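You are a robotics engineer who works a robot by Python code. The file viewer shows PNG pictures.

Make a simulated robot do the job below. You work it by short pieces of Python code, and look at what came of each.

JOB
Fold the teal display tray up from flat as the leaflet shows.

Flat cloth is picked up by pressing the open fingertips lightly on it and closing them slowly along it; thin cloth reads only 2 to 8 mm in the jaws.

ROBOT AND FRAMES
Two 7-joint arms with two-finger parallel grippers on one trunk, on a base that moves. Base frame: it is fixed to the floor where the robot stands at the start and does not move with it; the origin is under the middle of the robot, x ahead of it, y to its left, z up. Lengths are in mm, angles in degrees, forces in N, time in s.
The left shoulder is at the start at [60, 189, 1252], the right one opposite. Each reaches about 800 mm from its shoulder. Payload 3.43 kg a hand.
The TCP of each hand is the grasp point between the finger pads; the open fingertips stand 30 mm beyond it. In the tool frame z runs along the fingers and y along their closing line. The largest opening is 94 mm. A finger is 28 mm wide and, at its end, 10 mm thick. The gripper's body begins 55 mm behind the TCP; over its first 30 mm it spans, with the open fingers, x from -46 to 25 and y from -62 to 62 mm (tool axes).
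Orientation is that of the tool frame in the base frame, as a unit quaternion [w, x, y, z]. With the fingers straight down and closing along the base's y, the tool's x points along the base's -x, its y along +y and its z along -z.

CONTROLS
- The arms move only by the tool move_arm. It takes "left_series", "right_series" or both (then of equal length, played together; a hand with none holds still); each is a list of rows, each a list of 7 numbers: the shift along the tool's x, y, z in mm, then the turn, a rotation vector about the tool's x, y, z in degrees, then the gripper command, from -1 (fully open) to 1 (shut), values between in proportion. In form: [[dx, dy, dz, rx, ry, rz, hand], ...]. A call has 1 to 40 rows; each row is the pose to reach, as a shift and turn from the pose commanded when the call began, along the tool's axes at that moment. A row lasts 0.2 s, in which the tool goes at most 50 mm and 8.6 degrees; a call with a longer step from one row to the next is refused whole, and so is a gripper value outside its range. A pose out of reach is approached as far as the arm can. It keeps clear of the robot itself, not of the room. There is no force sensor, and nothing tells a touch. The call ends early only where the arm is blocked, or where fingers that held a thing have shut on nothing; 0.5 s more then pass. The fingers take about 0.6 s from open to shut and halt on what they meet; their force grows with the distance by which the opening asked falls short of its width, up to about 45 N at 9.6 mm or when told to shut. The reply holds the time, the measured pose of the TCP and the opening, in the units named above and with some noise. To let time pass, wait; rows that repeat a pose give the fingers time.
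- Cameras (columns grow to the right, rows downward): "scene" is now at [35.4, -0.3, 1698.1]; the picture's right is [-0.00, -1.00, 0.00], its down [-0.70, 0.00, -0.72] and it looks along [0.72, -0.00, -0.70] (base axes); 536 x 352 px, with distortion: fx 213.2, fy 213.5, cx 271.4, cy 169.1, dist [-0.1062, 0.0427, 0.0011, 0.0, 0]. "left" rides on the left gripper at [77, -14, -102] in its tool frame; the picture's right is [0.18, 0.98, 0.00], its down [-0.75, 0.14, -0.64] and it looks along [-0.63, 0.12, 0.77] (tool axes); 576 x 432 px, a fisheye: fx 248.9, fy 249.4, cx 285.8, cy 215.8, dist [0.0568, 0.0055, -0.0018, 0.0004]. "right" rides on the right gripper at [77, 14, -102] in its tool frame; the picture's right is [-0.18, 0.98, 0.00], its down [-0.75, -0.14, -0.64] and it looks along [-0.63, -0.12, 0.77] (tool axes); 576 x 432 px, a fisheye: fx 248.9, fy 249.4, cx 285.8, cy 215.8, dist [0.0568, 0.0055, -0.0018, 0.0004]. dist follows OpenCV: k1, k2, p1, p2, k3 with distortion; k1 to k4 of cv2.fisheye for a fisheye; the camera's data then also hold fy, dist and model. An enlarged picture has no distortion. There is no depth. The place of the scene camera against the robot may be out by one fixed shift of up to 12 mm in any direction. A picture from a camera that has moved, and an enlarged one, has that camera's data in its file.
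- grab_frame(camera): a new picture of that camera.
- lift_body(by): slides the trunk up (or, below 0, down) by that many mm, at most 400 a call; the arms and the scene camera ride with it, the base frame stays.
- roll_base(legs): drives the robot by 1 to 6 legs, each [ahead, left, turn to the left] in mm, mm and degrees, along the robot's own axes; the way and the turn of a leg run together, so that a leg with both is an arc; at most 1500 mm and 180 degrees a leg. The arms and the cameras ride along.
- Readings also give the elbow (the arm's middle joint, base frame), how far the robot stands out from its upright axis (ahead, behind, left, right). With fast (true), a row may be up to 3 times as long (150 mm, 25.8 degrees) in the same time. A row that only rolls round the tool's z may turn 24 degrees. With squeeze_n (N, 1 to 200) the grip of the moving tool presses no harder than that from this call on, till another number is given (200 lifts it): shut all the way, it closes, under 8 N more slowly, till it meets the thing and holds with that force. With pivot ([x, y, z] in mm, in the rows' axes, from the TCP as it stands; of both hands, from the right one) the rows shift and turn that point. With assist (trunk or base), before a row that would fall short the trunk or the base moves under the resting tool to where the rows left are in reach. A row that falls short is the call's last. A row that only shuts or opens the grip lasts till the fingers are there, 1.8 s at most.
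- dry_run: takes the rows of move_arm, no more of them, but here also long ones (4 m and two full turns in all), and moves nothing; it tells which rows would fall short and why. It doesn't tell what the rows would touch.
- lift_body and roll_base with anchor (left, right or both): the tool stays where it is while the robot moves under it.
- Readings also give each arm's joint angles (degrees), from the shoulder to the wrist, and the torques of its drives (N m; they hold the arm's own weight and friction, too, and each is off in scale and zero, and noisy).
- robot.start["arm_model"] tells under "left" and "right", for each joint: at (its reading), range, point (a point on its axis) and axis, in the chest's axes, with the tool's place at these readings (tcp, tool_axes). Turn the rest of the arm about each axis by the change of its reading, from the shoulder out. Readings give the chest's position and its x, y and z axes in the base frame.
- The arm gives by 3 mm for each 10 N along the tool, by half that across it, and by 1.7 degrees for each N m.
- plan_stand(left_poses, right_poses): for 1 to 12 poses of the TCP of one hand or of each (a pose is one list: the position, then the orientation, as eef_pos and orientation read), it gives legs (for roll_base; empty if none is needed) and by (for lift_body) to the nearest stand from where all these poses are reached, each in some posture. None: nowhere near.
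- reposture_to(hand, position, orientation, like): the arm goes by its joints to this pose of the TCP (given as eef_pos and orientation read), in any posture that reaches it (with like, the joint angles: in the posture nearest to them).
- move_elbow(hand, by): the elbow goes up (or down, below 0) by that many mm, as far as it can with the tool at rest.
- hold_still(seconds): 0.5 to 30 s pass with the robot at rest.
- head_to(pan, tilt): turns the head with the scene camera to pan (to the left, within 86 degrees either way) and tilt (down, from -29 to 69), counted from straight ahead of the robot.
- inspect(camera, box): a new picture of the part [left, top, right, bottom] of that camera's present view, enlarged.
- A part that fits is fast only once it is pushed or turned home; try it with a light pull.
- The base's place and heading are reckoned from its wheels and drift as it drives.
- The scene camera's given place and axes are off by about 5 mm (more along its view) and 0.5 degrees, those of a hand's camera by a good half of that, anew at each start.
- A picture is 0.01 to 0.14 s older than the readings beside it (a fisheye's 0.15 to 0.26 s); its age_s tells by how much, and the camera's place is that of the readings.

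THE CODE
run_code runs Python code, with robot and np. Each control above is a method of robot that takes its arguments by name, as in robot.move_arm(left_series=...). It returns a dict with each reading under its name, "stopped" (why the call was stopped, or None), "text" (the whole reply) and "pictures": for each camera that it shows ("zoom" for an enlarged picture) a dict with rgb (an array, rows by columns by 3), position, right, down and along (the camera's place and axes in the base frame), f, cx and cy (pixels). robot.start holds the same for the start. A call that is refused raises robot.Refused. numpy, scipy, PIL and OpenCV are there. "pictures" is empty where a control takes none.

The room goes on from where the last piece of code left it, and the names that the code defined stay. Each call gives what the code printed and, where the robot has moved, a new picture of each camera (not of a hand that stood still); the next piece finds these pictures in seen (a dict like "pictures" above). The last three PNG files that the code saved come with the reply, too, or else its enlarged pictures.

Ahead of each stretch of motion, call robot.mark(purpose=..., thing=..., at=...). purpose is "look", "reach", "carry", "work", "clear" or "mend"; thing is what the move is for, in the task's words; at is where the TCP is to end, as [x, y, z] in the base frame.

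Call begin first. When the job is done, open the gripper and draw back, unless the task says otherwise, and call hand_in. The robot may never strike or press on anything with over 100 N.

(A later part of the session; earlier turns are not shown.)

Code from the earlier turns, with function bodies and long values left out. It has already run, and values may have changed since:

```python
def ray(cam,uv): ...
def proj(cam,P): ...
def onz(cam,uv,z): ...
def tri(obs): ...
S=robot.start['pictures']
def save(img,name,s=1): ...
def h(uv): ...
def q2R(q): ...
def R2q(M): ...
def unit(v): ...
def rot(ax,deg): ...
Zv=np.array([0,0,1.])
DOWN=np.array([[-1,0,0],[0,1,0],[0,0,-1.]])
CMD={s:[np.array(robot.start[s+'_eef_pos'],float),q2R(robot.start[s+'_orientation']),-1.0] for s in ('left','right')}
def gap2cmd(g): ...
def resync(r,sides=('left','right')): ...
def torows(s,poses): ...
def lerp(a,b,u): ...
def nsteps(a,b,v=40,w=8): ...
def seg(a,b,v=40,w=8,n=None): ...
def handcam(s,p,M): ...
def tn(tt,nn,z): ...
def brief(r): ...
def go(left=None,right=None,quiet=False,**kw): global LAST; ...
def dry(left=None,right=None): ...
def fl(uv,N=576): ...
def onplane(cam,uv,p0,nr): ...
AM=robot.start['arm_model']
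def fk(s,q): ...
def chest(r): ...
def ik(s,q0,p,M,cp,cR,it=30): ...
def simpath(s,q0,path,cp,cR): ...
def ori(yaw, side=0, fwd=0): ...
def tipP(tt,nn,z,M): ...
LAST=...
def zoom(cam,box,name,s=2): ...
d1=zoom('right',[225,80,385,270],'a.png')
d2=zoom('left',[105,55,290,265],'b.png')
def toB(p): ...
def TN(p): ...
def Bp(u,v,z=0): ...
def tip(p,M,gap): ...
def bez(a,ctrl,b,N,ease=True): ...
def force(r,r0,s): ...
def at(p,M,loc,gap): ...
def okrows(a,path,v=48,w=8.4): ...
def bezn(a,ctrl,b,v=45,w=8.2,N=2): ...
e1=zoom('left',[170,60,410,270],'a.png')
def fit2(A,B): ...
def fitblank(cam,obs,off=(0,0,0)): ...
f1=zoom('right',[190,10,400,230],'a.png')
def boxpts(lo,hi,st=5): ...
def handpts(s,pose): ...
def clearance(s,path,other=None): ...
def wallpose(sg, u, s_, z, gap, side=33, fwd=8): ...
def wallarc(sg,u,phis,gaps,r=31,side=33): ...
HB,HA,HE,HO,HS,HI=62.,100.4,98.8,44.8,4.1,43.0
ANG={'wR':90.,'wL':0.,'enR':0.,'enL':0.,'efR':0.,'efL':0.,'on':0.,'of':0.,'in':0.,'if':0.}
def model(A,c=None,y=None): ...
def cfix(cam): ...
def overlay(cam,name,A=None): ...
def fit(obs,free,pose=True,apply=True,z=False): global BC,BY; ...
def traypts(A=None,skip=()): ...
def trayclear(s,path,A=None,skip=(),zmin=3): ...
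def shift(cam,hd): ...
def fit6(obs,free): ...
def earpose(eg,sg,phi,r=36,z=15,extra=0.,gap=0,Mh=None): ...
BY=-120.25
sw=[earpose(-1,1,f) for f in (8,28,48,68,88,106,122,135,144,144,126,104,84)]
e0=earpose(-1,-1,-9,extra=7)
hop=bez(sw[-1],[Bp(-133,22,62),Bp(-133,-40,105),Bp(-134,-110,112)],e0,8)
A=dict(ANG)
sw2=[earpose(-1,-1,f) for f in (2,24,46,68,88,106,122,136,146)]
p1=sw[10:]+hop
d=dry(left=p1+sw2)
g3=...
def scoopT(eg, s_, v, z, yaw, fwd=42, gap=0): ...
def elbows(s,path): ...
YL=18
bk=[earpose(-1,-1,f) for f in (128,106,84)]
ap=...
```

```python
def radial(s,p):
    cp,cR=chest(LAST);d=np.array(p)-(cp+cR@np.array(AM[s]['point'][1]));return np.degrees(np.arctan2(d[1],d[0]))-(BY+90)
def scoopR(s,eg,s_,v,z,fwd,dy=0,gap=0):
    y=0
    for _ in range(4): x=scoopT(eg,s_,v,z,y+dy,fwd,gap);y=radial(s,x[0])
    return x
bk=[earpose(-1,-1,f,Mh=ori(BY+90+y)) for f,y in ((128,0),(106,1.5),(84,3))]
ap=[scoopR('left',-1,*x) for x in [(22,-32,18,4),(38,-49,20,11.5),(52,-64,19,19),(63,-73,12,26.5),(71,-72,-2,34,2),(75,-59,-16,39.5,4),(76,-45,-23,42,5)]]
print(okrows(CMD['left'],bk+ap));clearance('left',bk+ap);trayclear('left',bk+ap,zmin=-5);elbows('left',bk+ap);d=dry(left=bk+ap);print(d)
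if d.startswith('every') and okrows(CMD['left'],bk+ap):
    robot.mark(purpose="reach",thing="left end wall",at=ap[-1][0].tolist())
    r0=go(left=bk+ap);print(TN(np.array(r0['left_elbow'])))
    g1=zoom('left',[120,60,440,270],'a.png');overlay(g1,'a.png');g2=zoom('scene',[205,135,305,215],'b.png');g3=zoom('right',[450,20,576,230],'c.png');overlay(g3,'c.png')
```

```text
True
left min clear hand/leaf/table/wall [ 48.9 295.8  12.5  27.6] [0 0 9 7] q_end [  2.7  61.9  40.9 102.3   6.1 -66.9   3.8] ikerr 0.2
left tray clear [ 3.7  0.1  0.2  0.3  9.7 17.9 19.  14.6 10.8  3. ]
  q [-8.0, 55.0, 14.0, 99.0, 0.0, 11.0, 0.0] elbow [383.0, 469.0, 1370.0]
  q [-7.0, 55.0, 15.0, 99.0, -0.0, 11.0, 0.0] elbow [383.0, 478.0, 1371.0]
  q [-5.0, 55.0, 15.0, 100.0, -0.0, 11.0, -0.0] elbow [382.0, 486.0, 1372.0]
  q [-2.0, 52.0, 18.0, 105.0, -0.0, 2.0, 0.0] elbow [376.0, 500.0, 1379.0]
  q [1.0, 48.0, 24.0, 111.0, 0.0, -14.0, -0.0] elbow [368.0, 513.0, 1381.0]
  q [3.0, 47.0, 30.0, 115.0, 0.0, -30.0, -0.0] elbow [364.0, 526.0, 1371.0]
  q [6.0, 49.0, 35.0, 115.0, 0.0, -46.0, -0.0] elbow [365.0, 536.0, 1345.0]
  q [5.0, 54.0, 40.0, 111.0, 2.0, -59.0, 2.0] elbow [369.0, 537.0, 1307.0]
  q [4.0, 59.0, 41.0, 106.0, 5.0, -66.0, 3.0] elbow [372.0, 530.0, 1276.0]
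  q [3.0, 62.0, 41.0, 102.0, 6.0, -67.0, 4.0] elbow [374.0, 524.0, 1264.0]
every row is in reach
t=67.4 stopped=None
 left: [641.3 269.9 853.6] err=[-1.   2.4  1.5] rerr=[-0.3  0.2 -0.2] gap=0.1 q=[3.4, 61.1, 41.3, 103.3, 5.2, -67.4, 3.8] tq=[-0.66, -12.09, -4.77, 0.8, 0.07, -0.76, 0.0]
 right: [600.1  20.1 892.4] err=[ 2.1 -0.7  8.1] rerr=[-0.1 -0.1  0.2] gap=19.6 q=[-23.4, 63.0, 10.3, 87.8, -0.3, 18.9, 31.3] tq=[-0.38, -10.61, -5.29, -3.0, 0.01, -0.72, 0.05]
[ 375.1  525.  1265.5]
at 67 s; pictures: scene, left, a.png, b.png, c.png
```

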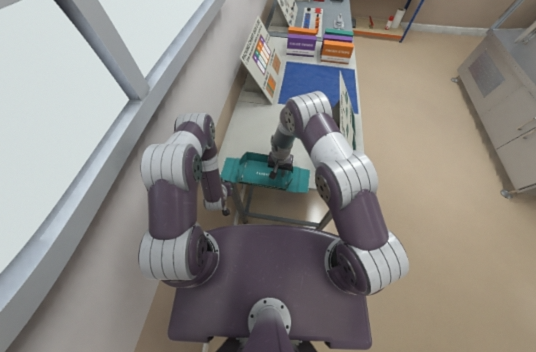

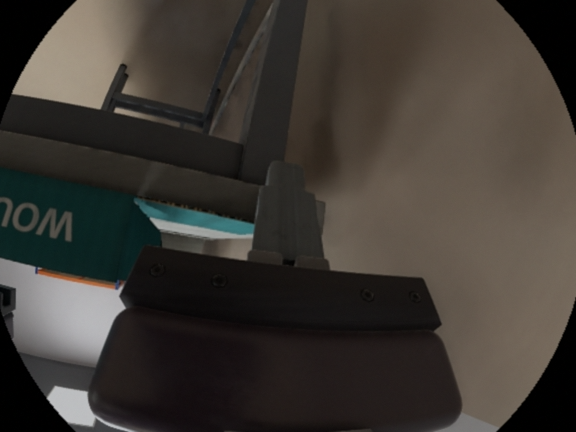

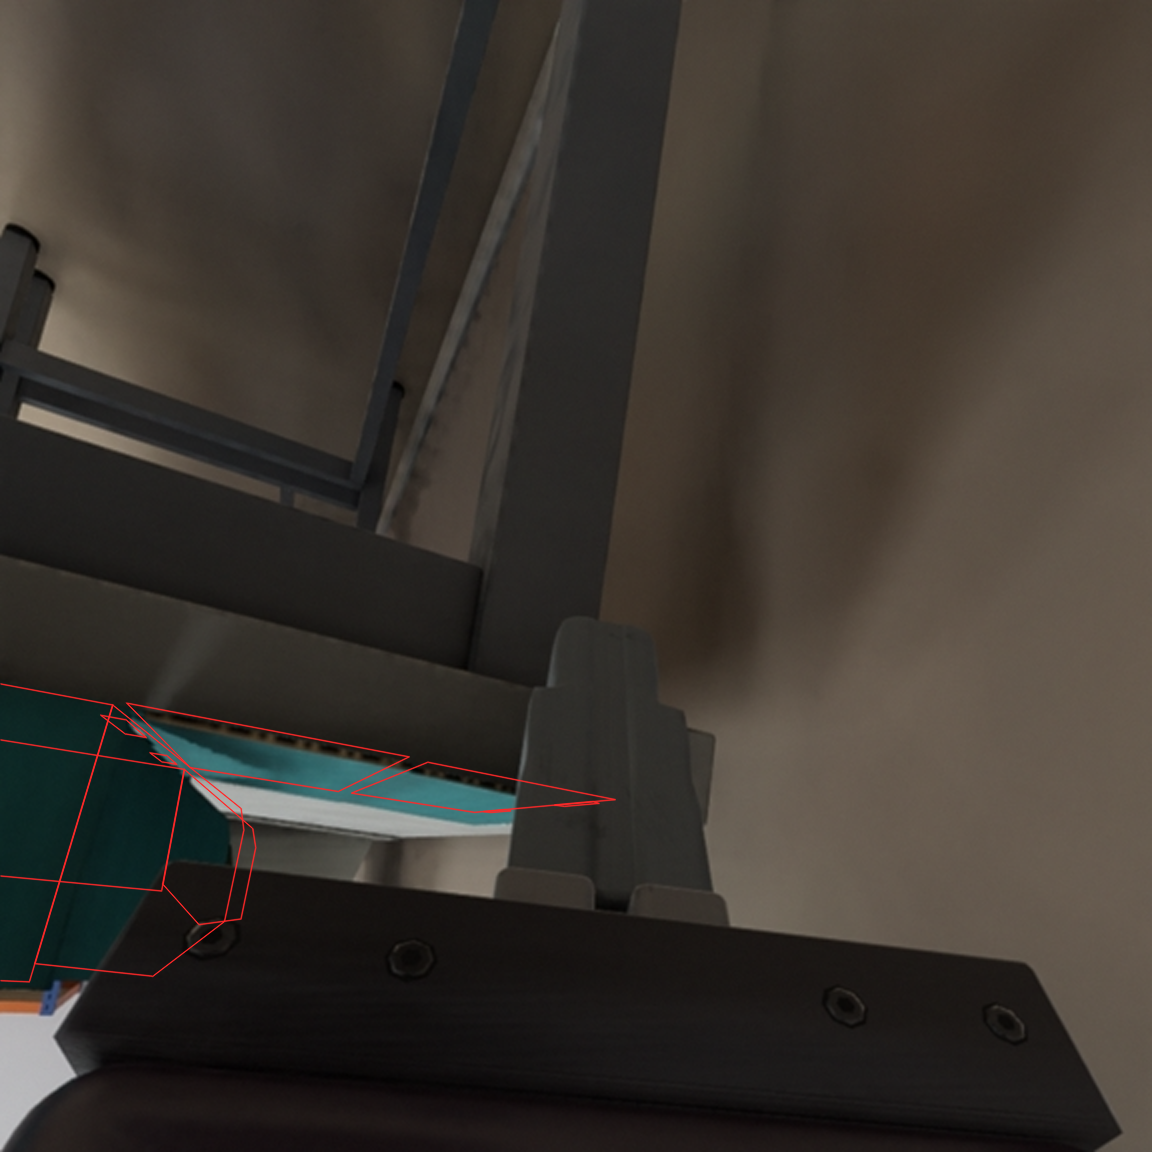

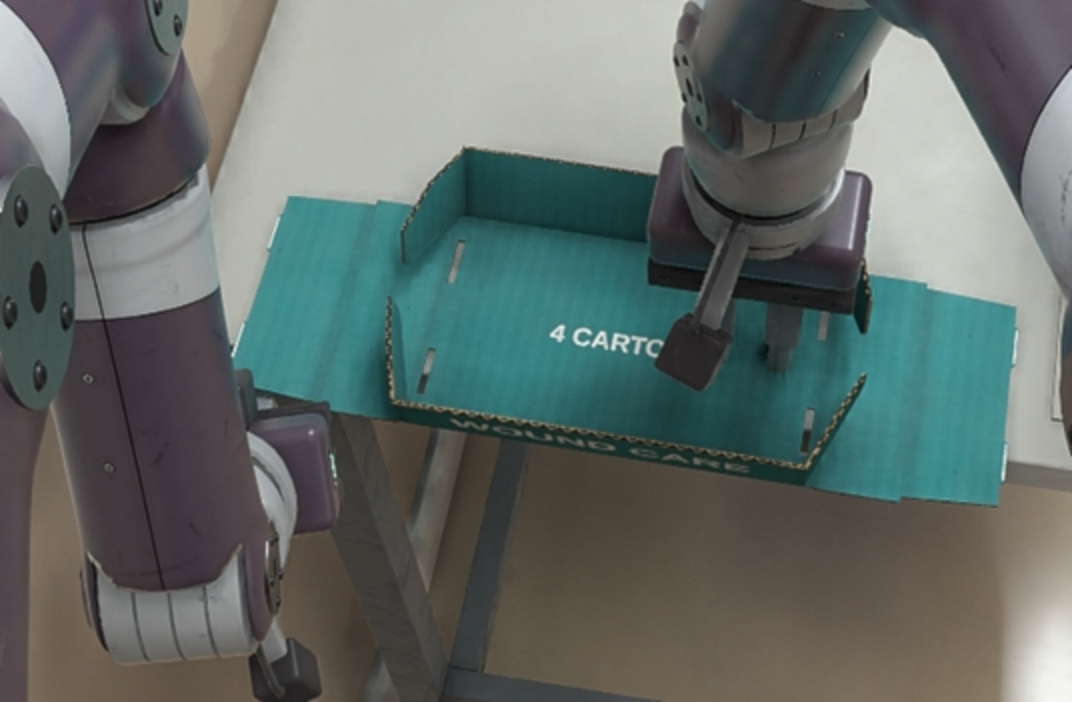

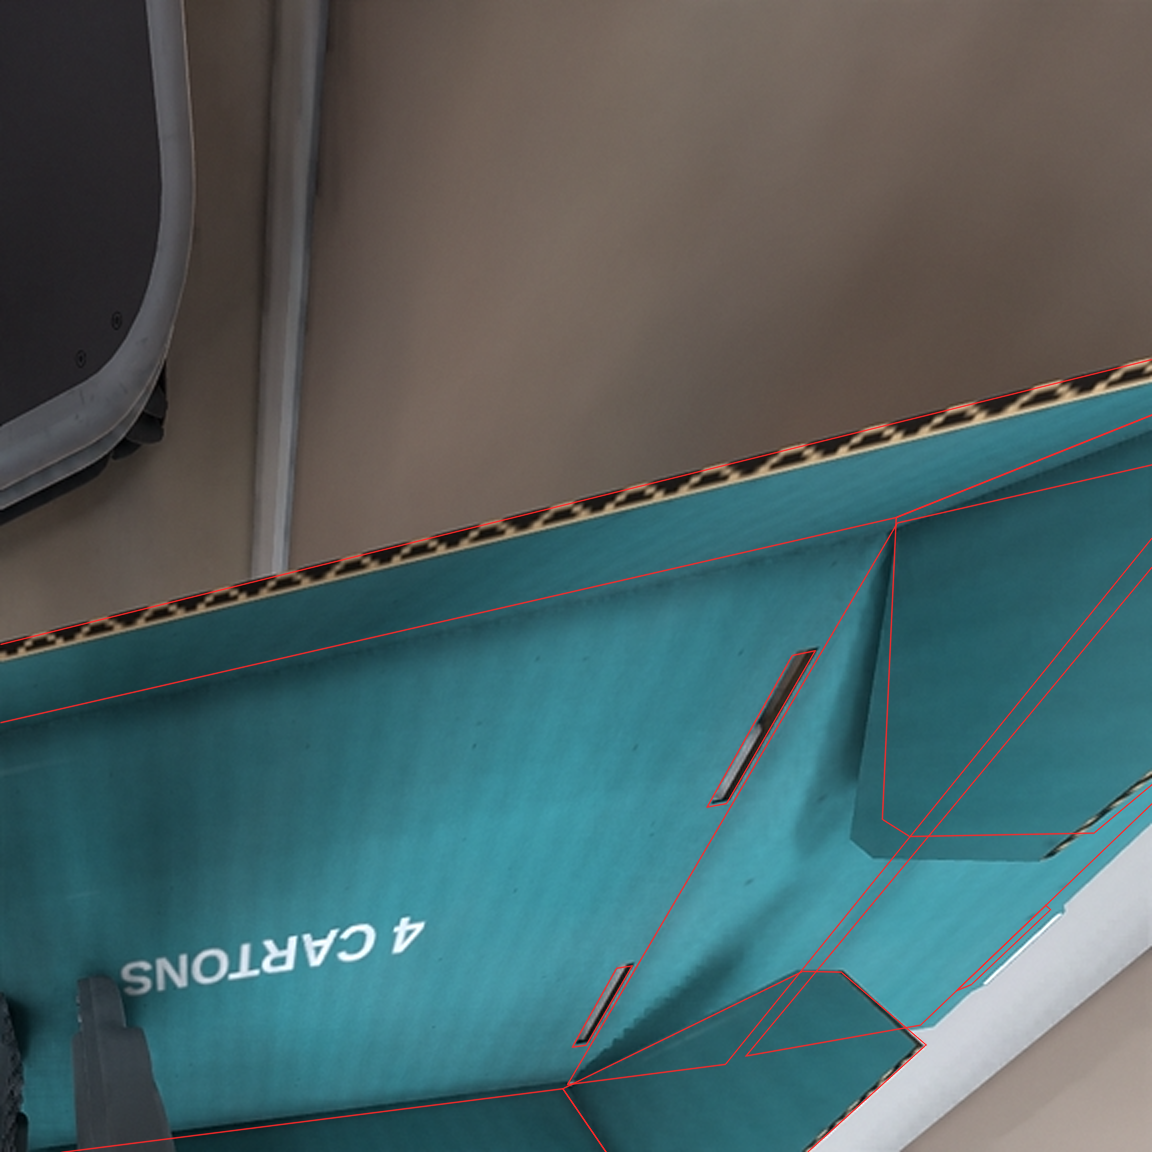

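```python
ANG['enR']=73
up=[scoopT(-1,*x) for x in [(76,-43,-16,21),(75,-42,-4,23),(69,-41,15,24),(58,-41,32,23),(44,-41,45,21),(30,-41,55,19),(18,-41,62,17)]]
print(okrows(CMD['left'],up));clearance('left',up);elbows('left',up);d=dry(left=up);print(d)
if d.startswith('every'):
    robot.mark(purpose="work",thing="left end wall",at=up[-1][0].tolist())
    r1=go(left=up);ANG['on']=70;ANG['in']=20
    g1=zoom('left',[120,60,440,270],'a.png');overlay(g1,'a.png');g2=zoom('scene',[205,135,305,215],'b.png');g3=zoom('right',[450,20,576,230],'c.png')
```

```text
True
left min clear hand/leaf/table/wall [ 82.6 340.    9.5  30.8] [6 6 1 0] q_end [-12.2  44.6  39.5 118.   15.8 -62.9   8.8] ikerr 0.0
  q [1.0, 60.0, 41.0, 103.0, 9.0, -66.0, 5.0] elbow [376.0, 515.0, 1272.0]
  q [-1.0, 58.0, 40.0, 106.0, 12.0, -65.0, 7.0] elbow [376.0, 506.0, 1285.0]
  q [-3.0, 54.0, 40.0, 109.0, 14.0, -64.0, 8.0] elbow [375.0, 493.0, 1305.0]
  q [-6.0, 51.0, 40.0, 112.0, 15.0, -64.0, 9.0] elbow [373.0, 482.0, 1322.0]
  q [-8.0, 48.0, 40.0, 115.0, 16.0, -63.0, 9.0] elbow [370.0, 471.0, 1336.0]
  q [-10.0, 46.0, 40.0, 117.0, 16.0, -63.0, 9.0] elbow [366.0, 459.0, 1346.0]
  q [-12.0, 45.0, 39.0, 118.0, 16.0, -63.0, 9.0] elbow [364.0, 451.0, 1353.0]
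every row is in reach
t=69.2 stopped=None
 left: [616.6 217.5 938.4] err=[-0.5  1.1  1.3] rerr=[0.2 0.1 0.4] gap=0.1 q=[-12.3, 43.5, 40.1, 118.5, 16.3, -62.8, 8.8] tq=[-0.68, -12.03, -6.42, -0.09, -0.14, -0.95, 0.04]
 right: [600.   20.2 890. ] err=[ 2.  -0.6  5.7] rerr=[ 0.1 -0.1 -0.3] gap=19.6 q=[-23.4, 63.0, 10.3, 87.7, -0.2, 18.7, 31.5] tq=[-0.2, -10.24, -3.55, -0.61, -0.23, -0.06, -0.31]
at 69 s; pictures: scene, left, a.png, b.png, c.png
```

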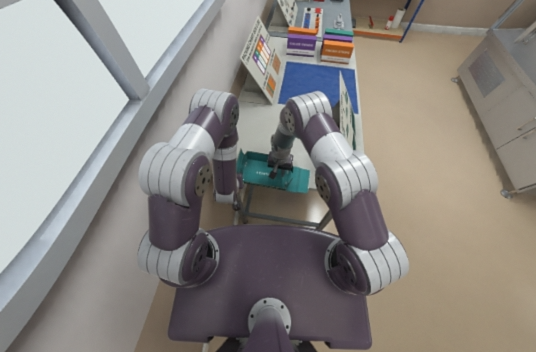

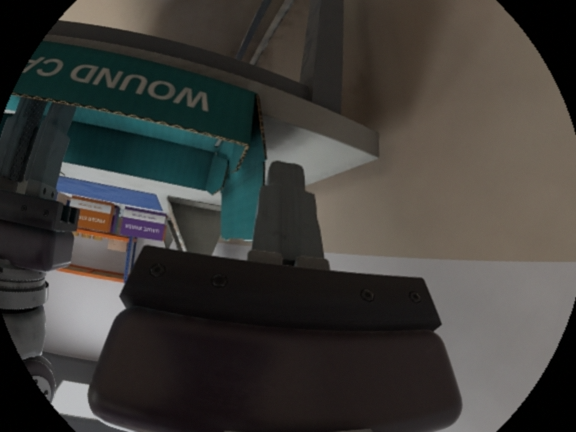

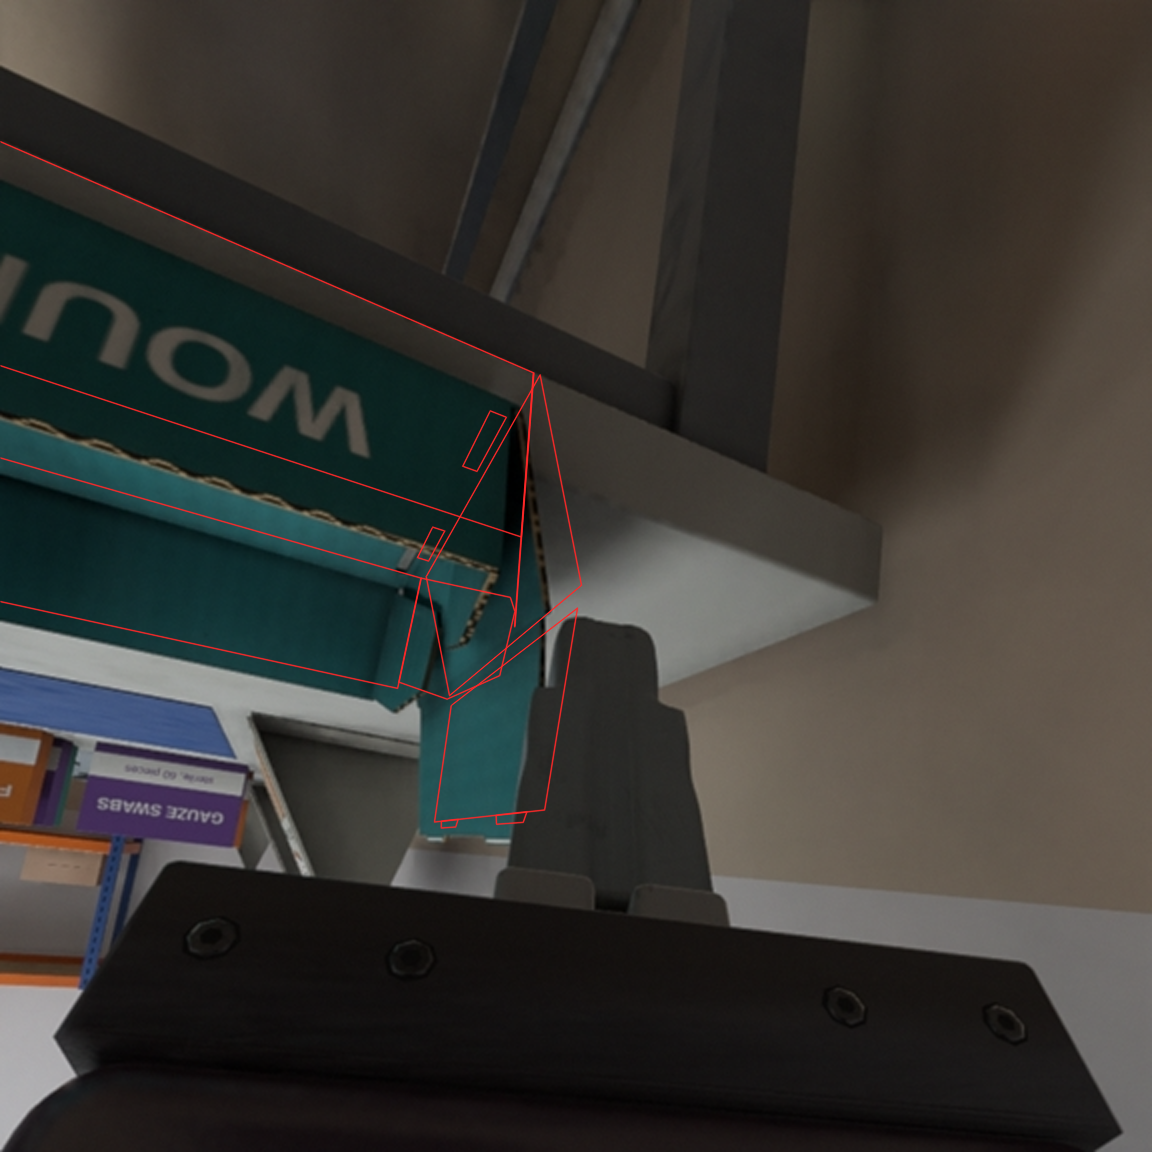

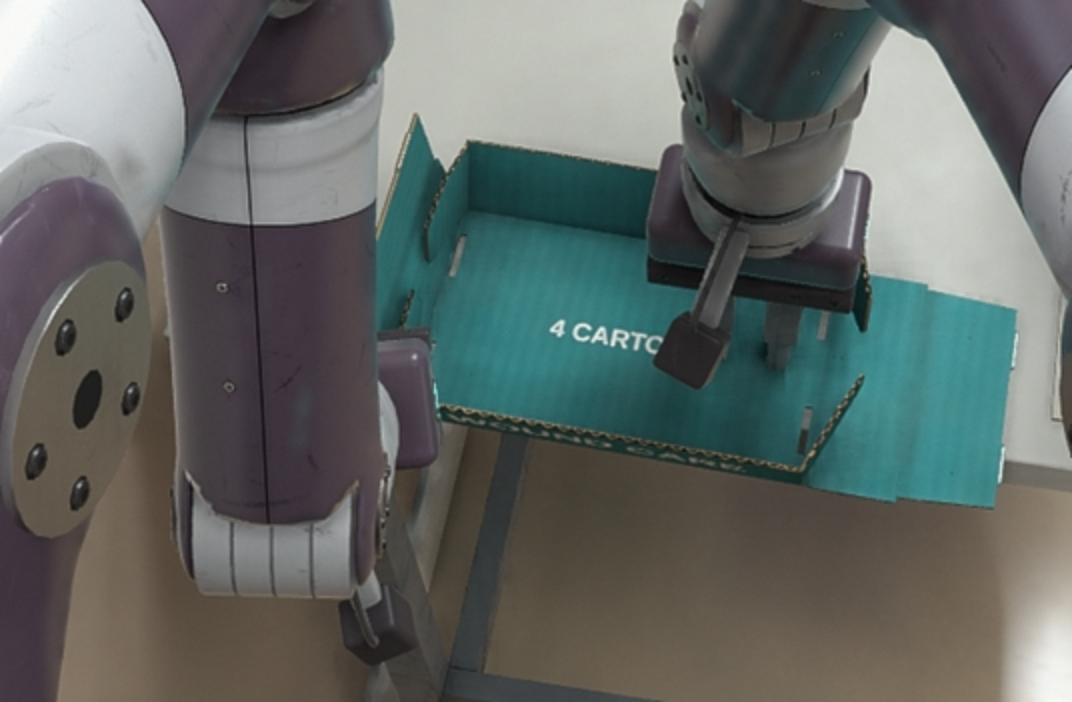

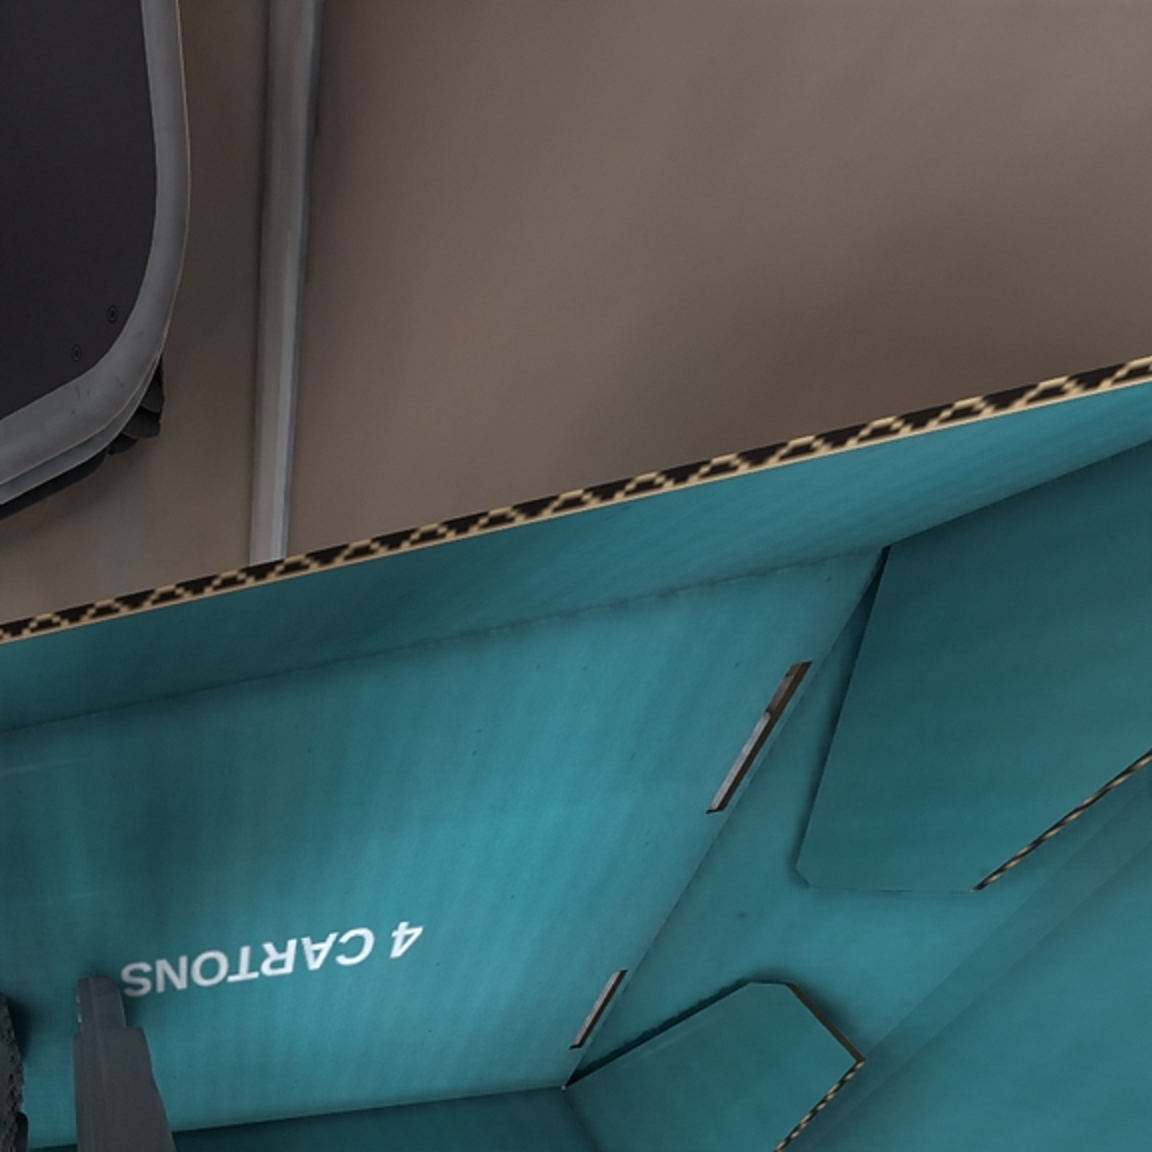

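```python
oS={'nLs1':(460,235),'nLs2':(448,277),'fRs2':(813,407),'fRs1':(806,454),'fLi2':(1016,310),'fRi2':(993,508),'fRw':(801,470),'nLw':(468,141),'nLi2':(415,113),'nLe2':(426,232),'fRo1':(895,501),'fLo1':(927,284)}
oR={'nRs4':(792,665),'nRs1':(812,661),'nRs3':(706,814),'nRs2':(723,811),'nLs3':(614,972),'nLs2':(628,970),'nLs4':(569,1050),'nLs1':(582,1047),'nRe2':(975,889),'nRe3':(812,887),'nLe2':(862,1060),'nLe3':(790,984),'nL':(565,1087)}
oL={'nRw':(498,570),'nLi2':(420,836),'nLw':(374,700),'nRo0':(521,411),'nLo1':(420,702)}
fit([(g2,oS)],['wR','wL','enL','on'],apply=False)
fit6([(g3,oR)],['wR','wL','enL','enR'])
fit6([(g2,oS),(g3,oR),(g1,oL)],['wR','wL','enL','enR','on','in'])
fit([(g2,oS),(g3,oR),(g1,oL)],['wR','wL','enL','enR','on','in'])
overlay(g1,'a.png')
def loc(r,s,l): return toB(np.array(r[s+'_eef_pos'])+q2R(r[s+'_orientation'])@np.array(l,float))
print(loc(r1,'left',(-14,-10,30)),toB(CMD['left'][0]+CMD['left'][1]@np.array([-14,-10,30])))
```

```text
centre [501.1 378.5 862.2] yaw -121.17 {'wR': np.float64(75.0), 'wL': np.float64(69.5), 'enL': np.float64(84.8), 'on': np.float64(71.7)} res [0.5 0.7 0.2 0.8 1.  0.7 0.2 1.1 0.2 0.4 0.4 0.4]
centre [504.6 375.1 861.6] yaw -118.9 pitch 0.9 roll -1.9 {'wR': 71.2, 'wL': 68.8, 'enL': 79.8, 'enR': 88.5} res [0.3 0.2 0.4 0.2 0.1 0.3 0.5 0.5 0.  0.  0.4 0.4 0.9]
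centre [502.1 376.8 861. ] yaw -120.7 pitch 1.6 roll -0.2 {'wR': 77.0, 'wL': 70.0, 'enL': 82.1, 'enR': 83.6, 'on': 80.3, 'in': -0.6} res [1.6 1.6 1.8 1.4 1.7 2.1 4.  1.  1.7 1.1 2.3 1.8 1.2 1.6 1.3 1.7 1.7 2.
 1.8 2.2 0.6 1.2 0.6 1.  2.5 3.5 2.3 6.8 4.4 0.2]
centre [501.5 377.2 862.2] yaw -121.38 {'wR': np.float64(77.8), 'wL': np.float64(69.3), 'enL': np.float64(82.4), 'enR': np.float64(81.7), 'on': np.float64(81.6), 'in': np.float64(-0.4)} res [1.7 1.5 1.1 0.4 2.4 1.8 2.4 0.8 1.5 1.6 1.5 1.9 0.7 1.  0.7 0.9 0.8 1.
 0.8 1.2 0.9 1.8 0.7 1.5 2.3 5.5 3.8 8.1 5.8 1.6]
[-117.8  -47.1   63.2] [-116.9  -46.    62. ]
at 69 s; pictures: a.png
```

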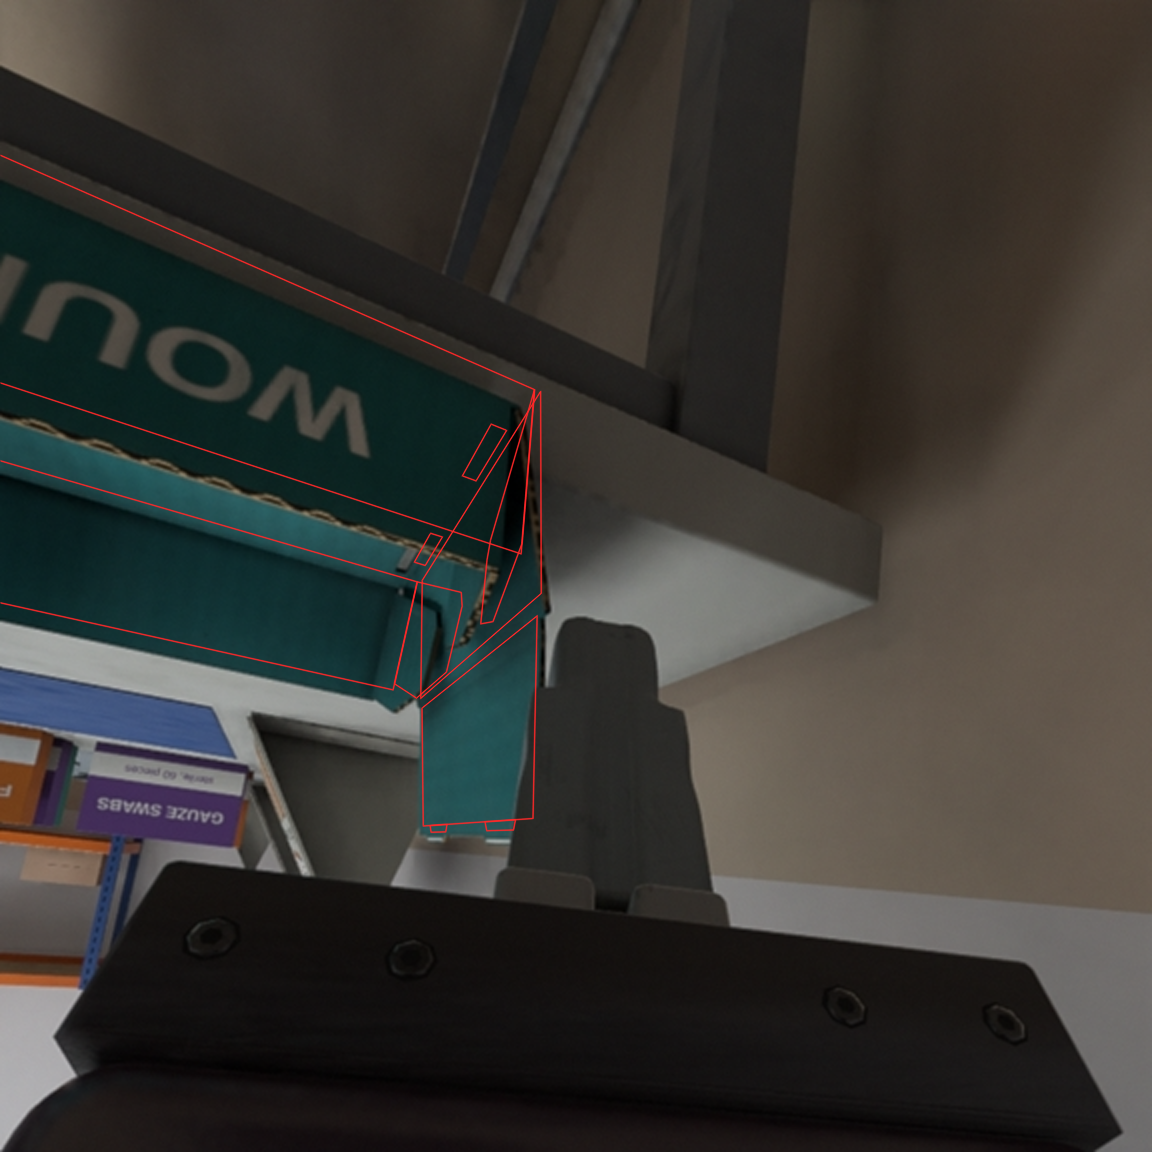

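```python
MOUNT={}
for s in ('left','right'):
    M0=q2R(robot.start[s+'_orientation']);sg=-1 if s=='left' else 1
    print(s,M0.T@(S[s]['position']-np.array(robot.start[s+'_eef_pos'])))
    MOUNT[s]={'position':np.array([77,14*sg,-102.]),**{k:M0.T@S[s][k] for k in ('right','down','along')}}
def toolcam(cam,s,pose=None):
    p,M=(pose or CMD[s])[:2];c=dict(cam);c['position']=p+M@MOUNT[s]['position']
    for k in ('right','down','along'): c[k]=M@MOUNT[s][k]
    return c
I0=[np.zeros(3),np.eye(3)]
zr=robot.inspect(camera='right',box=[150,60,450,270])['pictures']['zoom']
for s,cam,uv,l in (('left',g1,(600,621),(14,0,30)),('left',d2,(740,627),(14,-47,30)),('left',d2,(745,785),(-14,-47,30)),('left',e1,(386,592),(14,-25,30)),('left',e1,(729,652),(14,25,30)),('left',e1,(680,795),(-14,25,30)),
   ('right',zr,(490,615),(14,0,30)),('right',d1,(889,456),(14,47,30)),('right',d1,(884,688),(-14,47,30)),('right',d1,(90,793),(-14,-47,30)),('right',f1,(192,920),(14,-47,30))):
    o,d=ray(toolcam(cam,s,I0),h(uv));l=np.array(l);print(s,l,o+d*((l-o)@d)-l,'on z=30:',o+d*(30-o[2])/d[2])
Mm=q2R(r1['left_orientation']);print(Mm.T@(g1['position']-np.array(r1['left_eef_pos'])),CMD['left'][1].T@(g1['position']-CMD['left'][0]),np.degrees(CMD['left'][1].T@g1['along']-MOUNT['left']['along']))
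```

```text
left [  77.3  -14.7 -101.9]
right [  78.1   15.1 -100.9]
left [14  0 30] [-4.  -1.9 -1.9] on z=30: [ 9.  -1.7 30. ]
left [ 14 -47  30] [-3.9 -0.1 -2. ] on z=30: [  9.1 -47.6  30. ]
left [-14 -47  30] [-1.7 -0.1 -1.2] on z=30: [-16.6 -47.4  30. ]
left [ 14 -25  30] [-3.9 -0.4 -2. ] on z=30: [  9.1 -25.6  30. ]
left [14 25 30] [-4.   0.5 -2.2] on z=30: [ 8.9 26.1 30. ]
left [-14  25  30] [-3.1  0.4 -2.4] on z=30: [-18.9  26.1  30. ]
right [14  0 30] [-1.7 -1.8 -1.1] on z=30: [11.7 -1.9 30. ]
right [14 47 30] [-2.3  0.  -1.2] on z=30: [11.1 47.3 30. ]
right [-14  47  30] [-2.5 -0.2 -1.8] on z=30: [-17.8  47.2  30. ]
right [-14 -47  30] [-0.5 -1.6 -1.1] on z=30: [-15.2 -49.1  30. ]
right [ 14 -47  30] [-1.7 -1.6 -1.6] on z=30: [ 11.4 -49.3  30. ]
[  77.8  -14.4 -102.9] [  77.2  -14.3 -104.5] [0.1 0.2 0.1]
at 69 s; pictures: 169_zoom.png
```

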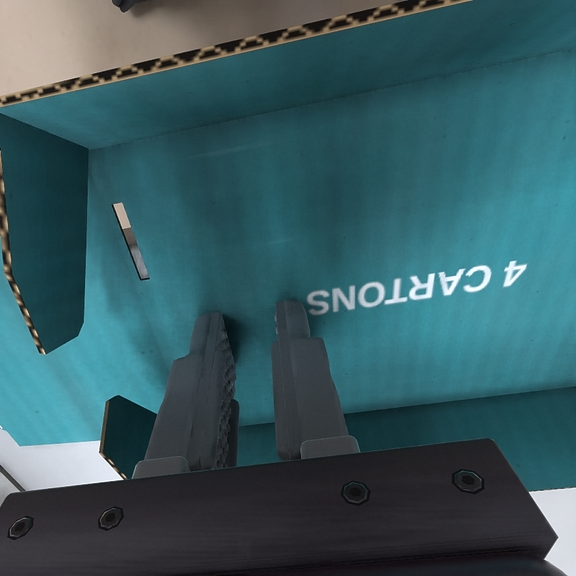

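```python
MOUNT['left']['position']=np.array([80.2,-14,-100.1]);MOUNT['right']['position']=np.array([78.7,14.8,-100.6])
g1=zoom('left',[190,80,310,255],'a.png');g1=toolcam(g1,'left')
```

```text
at 69 s; pictures: a.png
```

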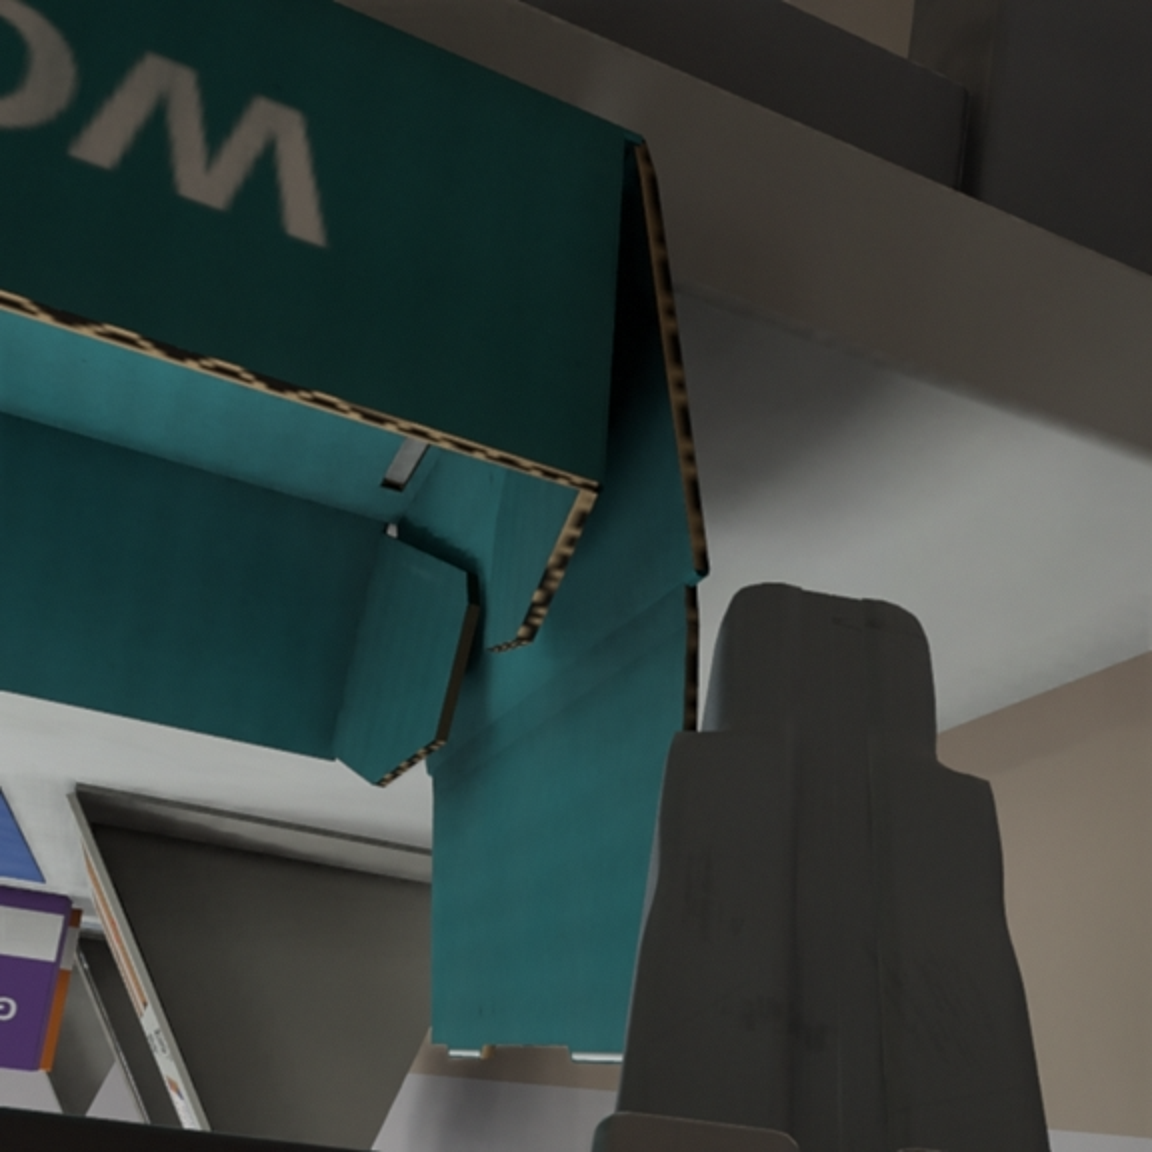

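```python
oL={'nRo0':(640,146),'nRo1':(702,574),'nRw':(597,487),'nLw':(334,760),'nLi2':(433,1043),'nLs4':(381,486),'nLs1':(402,491),'nLo1':(427,768),'nRt3':(568,1046),'nLe2':(441,742),'nLe1':(382,784),'nRe1':(527,640),'nL':(388,526)}
fit6([(g1,oL)],['wR','wL','enL','enR','on','in'])
fit([(g1,oL)],['wR','wL','enL','enR','on','in'],z=True,apply=False)
fit([(g1,oL)],['wR','wL','enL','enR','on','in'])
print(toB(CMD['left'][0]+CMD['left'][1]@np.array([-14,-10,30])))
```

```text
centre [501.7 372.  863.1] yaw -122.5 pitch -0.2 roll -0.1 {'wR': 75.3, 'wL': 66.6, 'enL': 82.2, 'enR': 84.5, 'on': 73.5, 'in': 9.0} res [0.2 0.8 0.3 1.3 0.2 0.3 0.3 1.3 0.2 0.2 0.2 0.9 0.3]
centre [501.9 372.1 862.6] yaw -122.51 {'wR': np.float64(75.4), 'wL': np.float64(66.6), 'enL': np.float64(82.1), 'enR': np.float64(84.3), 'on': np.float64(73.3), 'in': np.float64(8.9)} res [0.1 0.8 0.3 1.3 0.2 0.3 0.4 1.3 0.1 0.2 0.3 1.  0.3]
centre [502.8 372.3 862.2] yaw -122.57 {'wR': np.float64(75.4), 'wL': np.float64(66.4), 'enL': np.float64(82.0), 'enR': np.float64(84.4), 'on': np.float64(73.4), 'in': np.float64(8.8)} res [0.2 0.8 0.3 1.5 0.2 0.2 0.4 1.2 0.3 0.2 0.4 1.1 0.2]
[-120.7  -49.9   62. ]
at 69 s; pictures: none, as the robot has not moved
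```

```python
BC=tn(502,372.8,862.4);BY=-122.1
def rollK(s,eg,s_,v,z,fwd,gap=0,yaw=None):
    y=0 if yaw is None else yaw
    for _ in range(4):
        Mh=rot(Zv,BY+90+y)@rot([0,1,0],-fwd)@rot(Zv,-y*(1-min(1,fwd/40)))@DOWN
        x=at(Bp(eg*(HA+s_),v,z),Mh,(14,eg*(10+gap/2),30),gap)
        if yaw is None: y=radial(s,x[0])
    return x
print(toB(CMD['left'][0]+CMD['left'][1]@np.array([14,-10,30])))
ov=[rollK('left',-1,*x) for x in [(6,-63,50,42,0,16),(-2,-60,56,42,0,12),(-10,-58,59,41,0,8),(-16,-54,58,37,0,4),(-17,-45,58,30),(-17,-35,58,22.5,6),(-17,-26,58,15,14),(-18,-19,57,7.5,22),(-19,-14,56,0,30)]]
print(okrows(CMD['left'],ov));clearance('left',ov);elbows('left',ov);d=dry(left=ov);print(d)
if d.startswith('every'):
    robot.mark(purpose="work",thing="left inner wall",at=ov[-1][0].tolist())
    r1=go(left=ov);ANG['on']=88;ANG['in']=62
    g1=toolcam(zoom('left',[170,40,400,270],'a.png'),'left');g2=zoom('scene',[205,135,305,215],'b.png');g3=zoom('right',[450,20,576,230],'c.png')
```

```text
[-114.   -67.8   43.1]
True
left min clear hand/leaf/table/wall [ 57.1 307.1  58.1  89.6] [5 5 0 0] q_end [-6.8 52.6 11.5 94.7 -0.  21.2 -3. ] ikerr 0.0
  q [-12.0, 43.0, 39.0, 119.0, 14.0, -62.0, 7.0] elbow [361.0, 451.0, 1362.0]
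  q [-12.0, 42.0, 39.0, 119.0, 11.0, -62.0, 5.0] elbow [359.0, 454.0, 1368.0]
  q [-11.0, 41.0, 38.0, 120.0, 7.0, -60.0, 3.0] elbow [357.0, 457.0, 1375.0]
  q [-10.0, 40.0, 35.0, 120.0, 3.0, -52.0, 1.0] elbow [356.0, 464.0, 1387.0]
  q [-8.0, 40.0, 30.0, 118.0, 0.0, -37.0, -0.0] elbow [354.0, 469.0, 1404.0]
  q [-8.0, 41.0, 24.0, 114.0, 0.0, -22.0, -1.0] elbow [354.0, 471.0, 1413.0]
  q [-8.0, 44.0, 20.0, 108.0, 0.0, -7.0, -2.0] elbow [359.0, 473.0, 1414.0]
  q [-7.0, 48.0, 15.0, 102.0, -0.0, 8.0, -2.0] elbow [366.0, 475.0, 1406.0]
  q [-7.0, 53.0, 11.0, 95.0, -0.0, 21.0, -3.0] elbow [376.0, 477.0, 1393.0]
every row is in reach
t=71.4 stopped=None
 left: [677.4 162.3 949.8] err=[-0.3  0.3  1.4] rerr=[ 0.1  0.1 -0.1] gap=30.0 q=[-6.7, 51.4, 12.2, 95.5, -0.2, 21.0, -3.0] tq=[-1.51, -14.95, -7.78, -1.97, 0.0, 0.13, 0.02]
 right: [600.   20.3 890. ] err=[ 2.  -0.5  5.7] rerr=[-0.1 -0.2 -0. ] gap=19.6 q=[-23.4, 62.9, 10.4, 87.9, -0.2, 18.6, 31.3] tq=[-0.22, -9.26, -3.74, -1.02, -0.12, -0.01, -0.03]
at 71 s; pictures: scene, left, a.png, b.png, c.png
```

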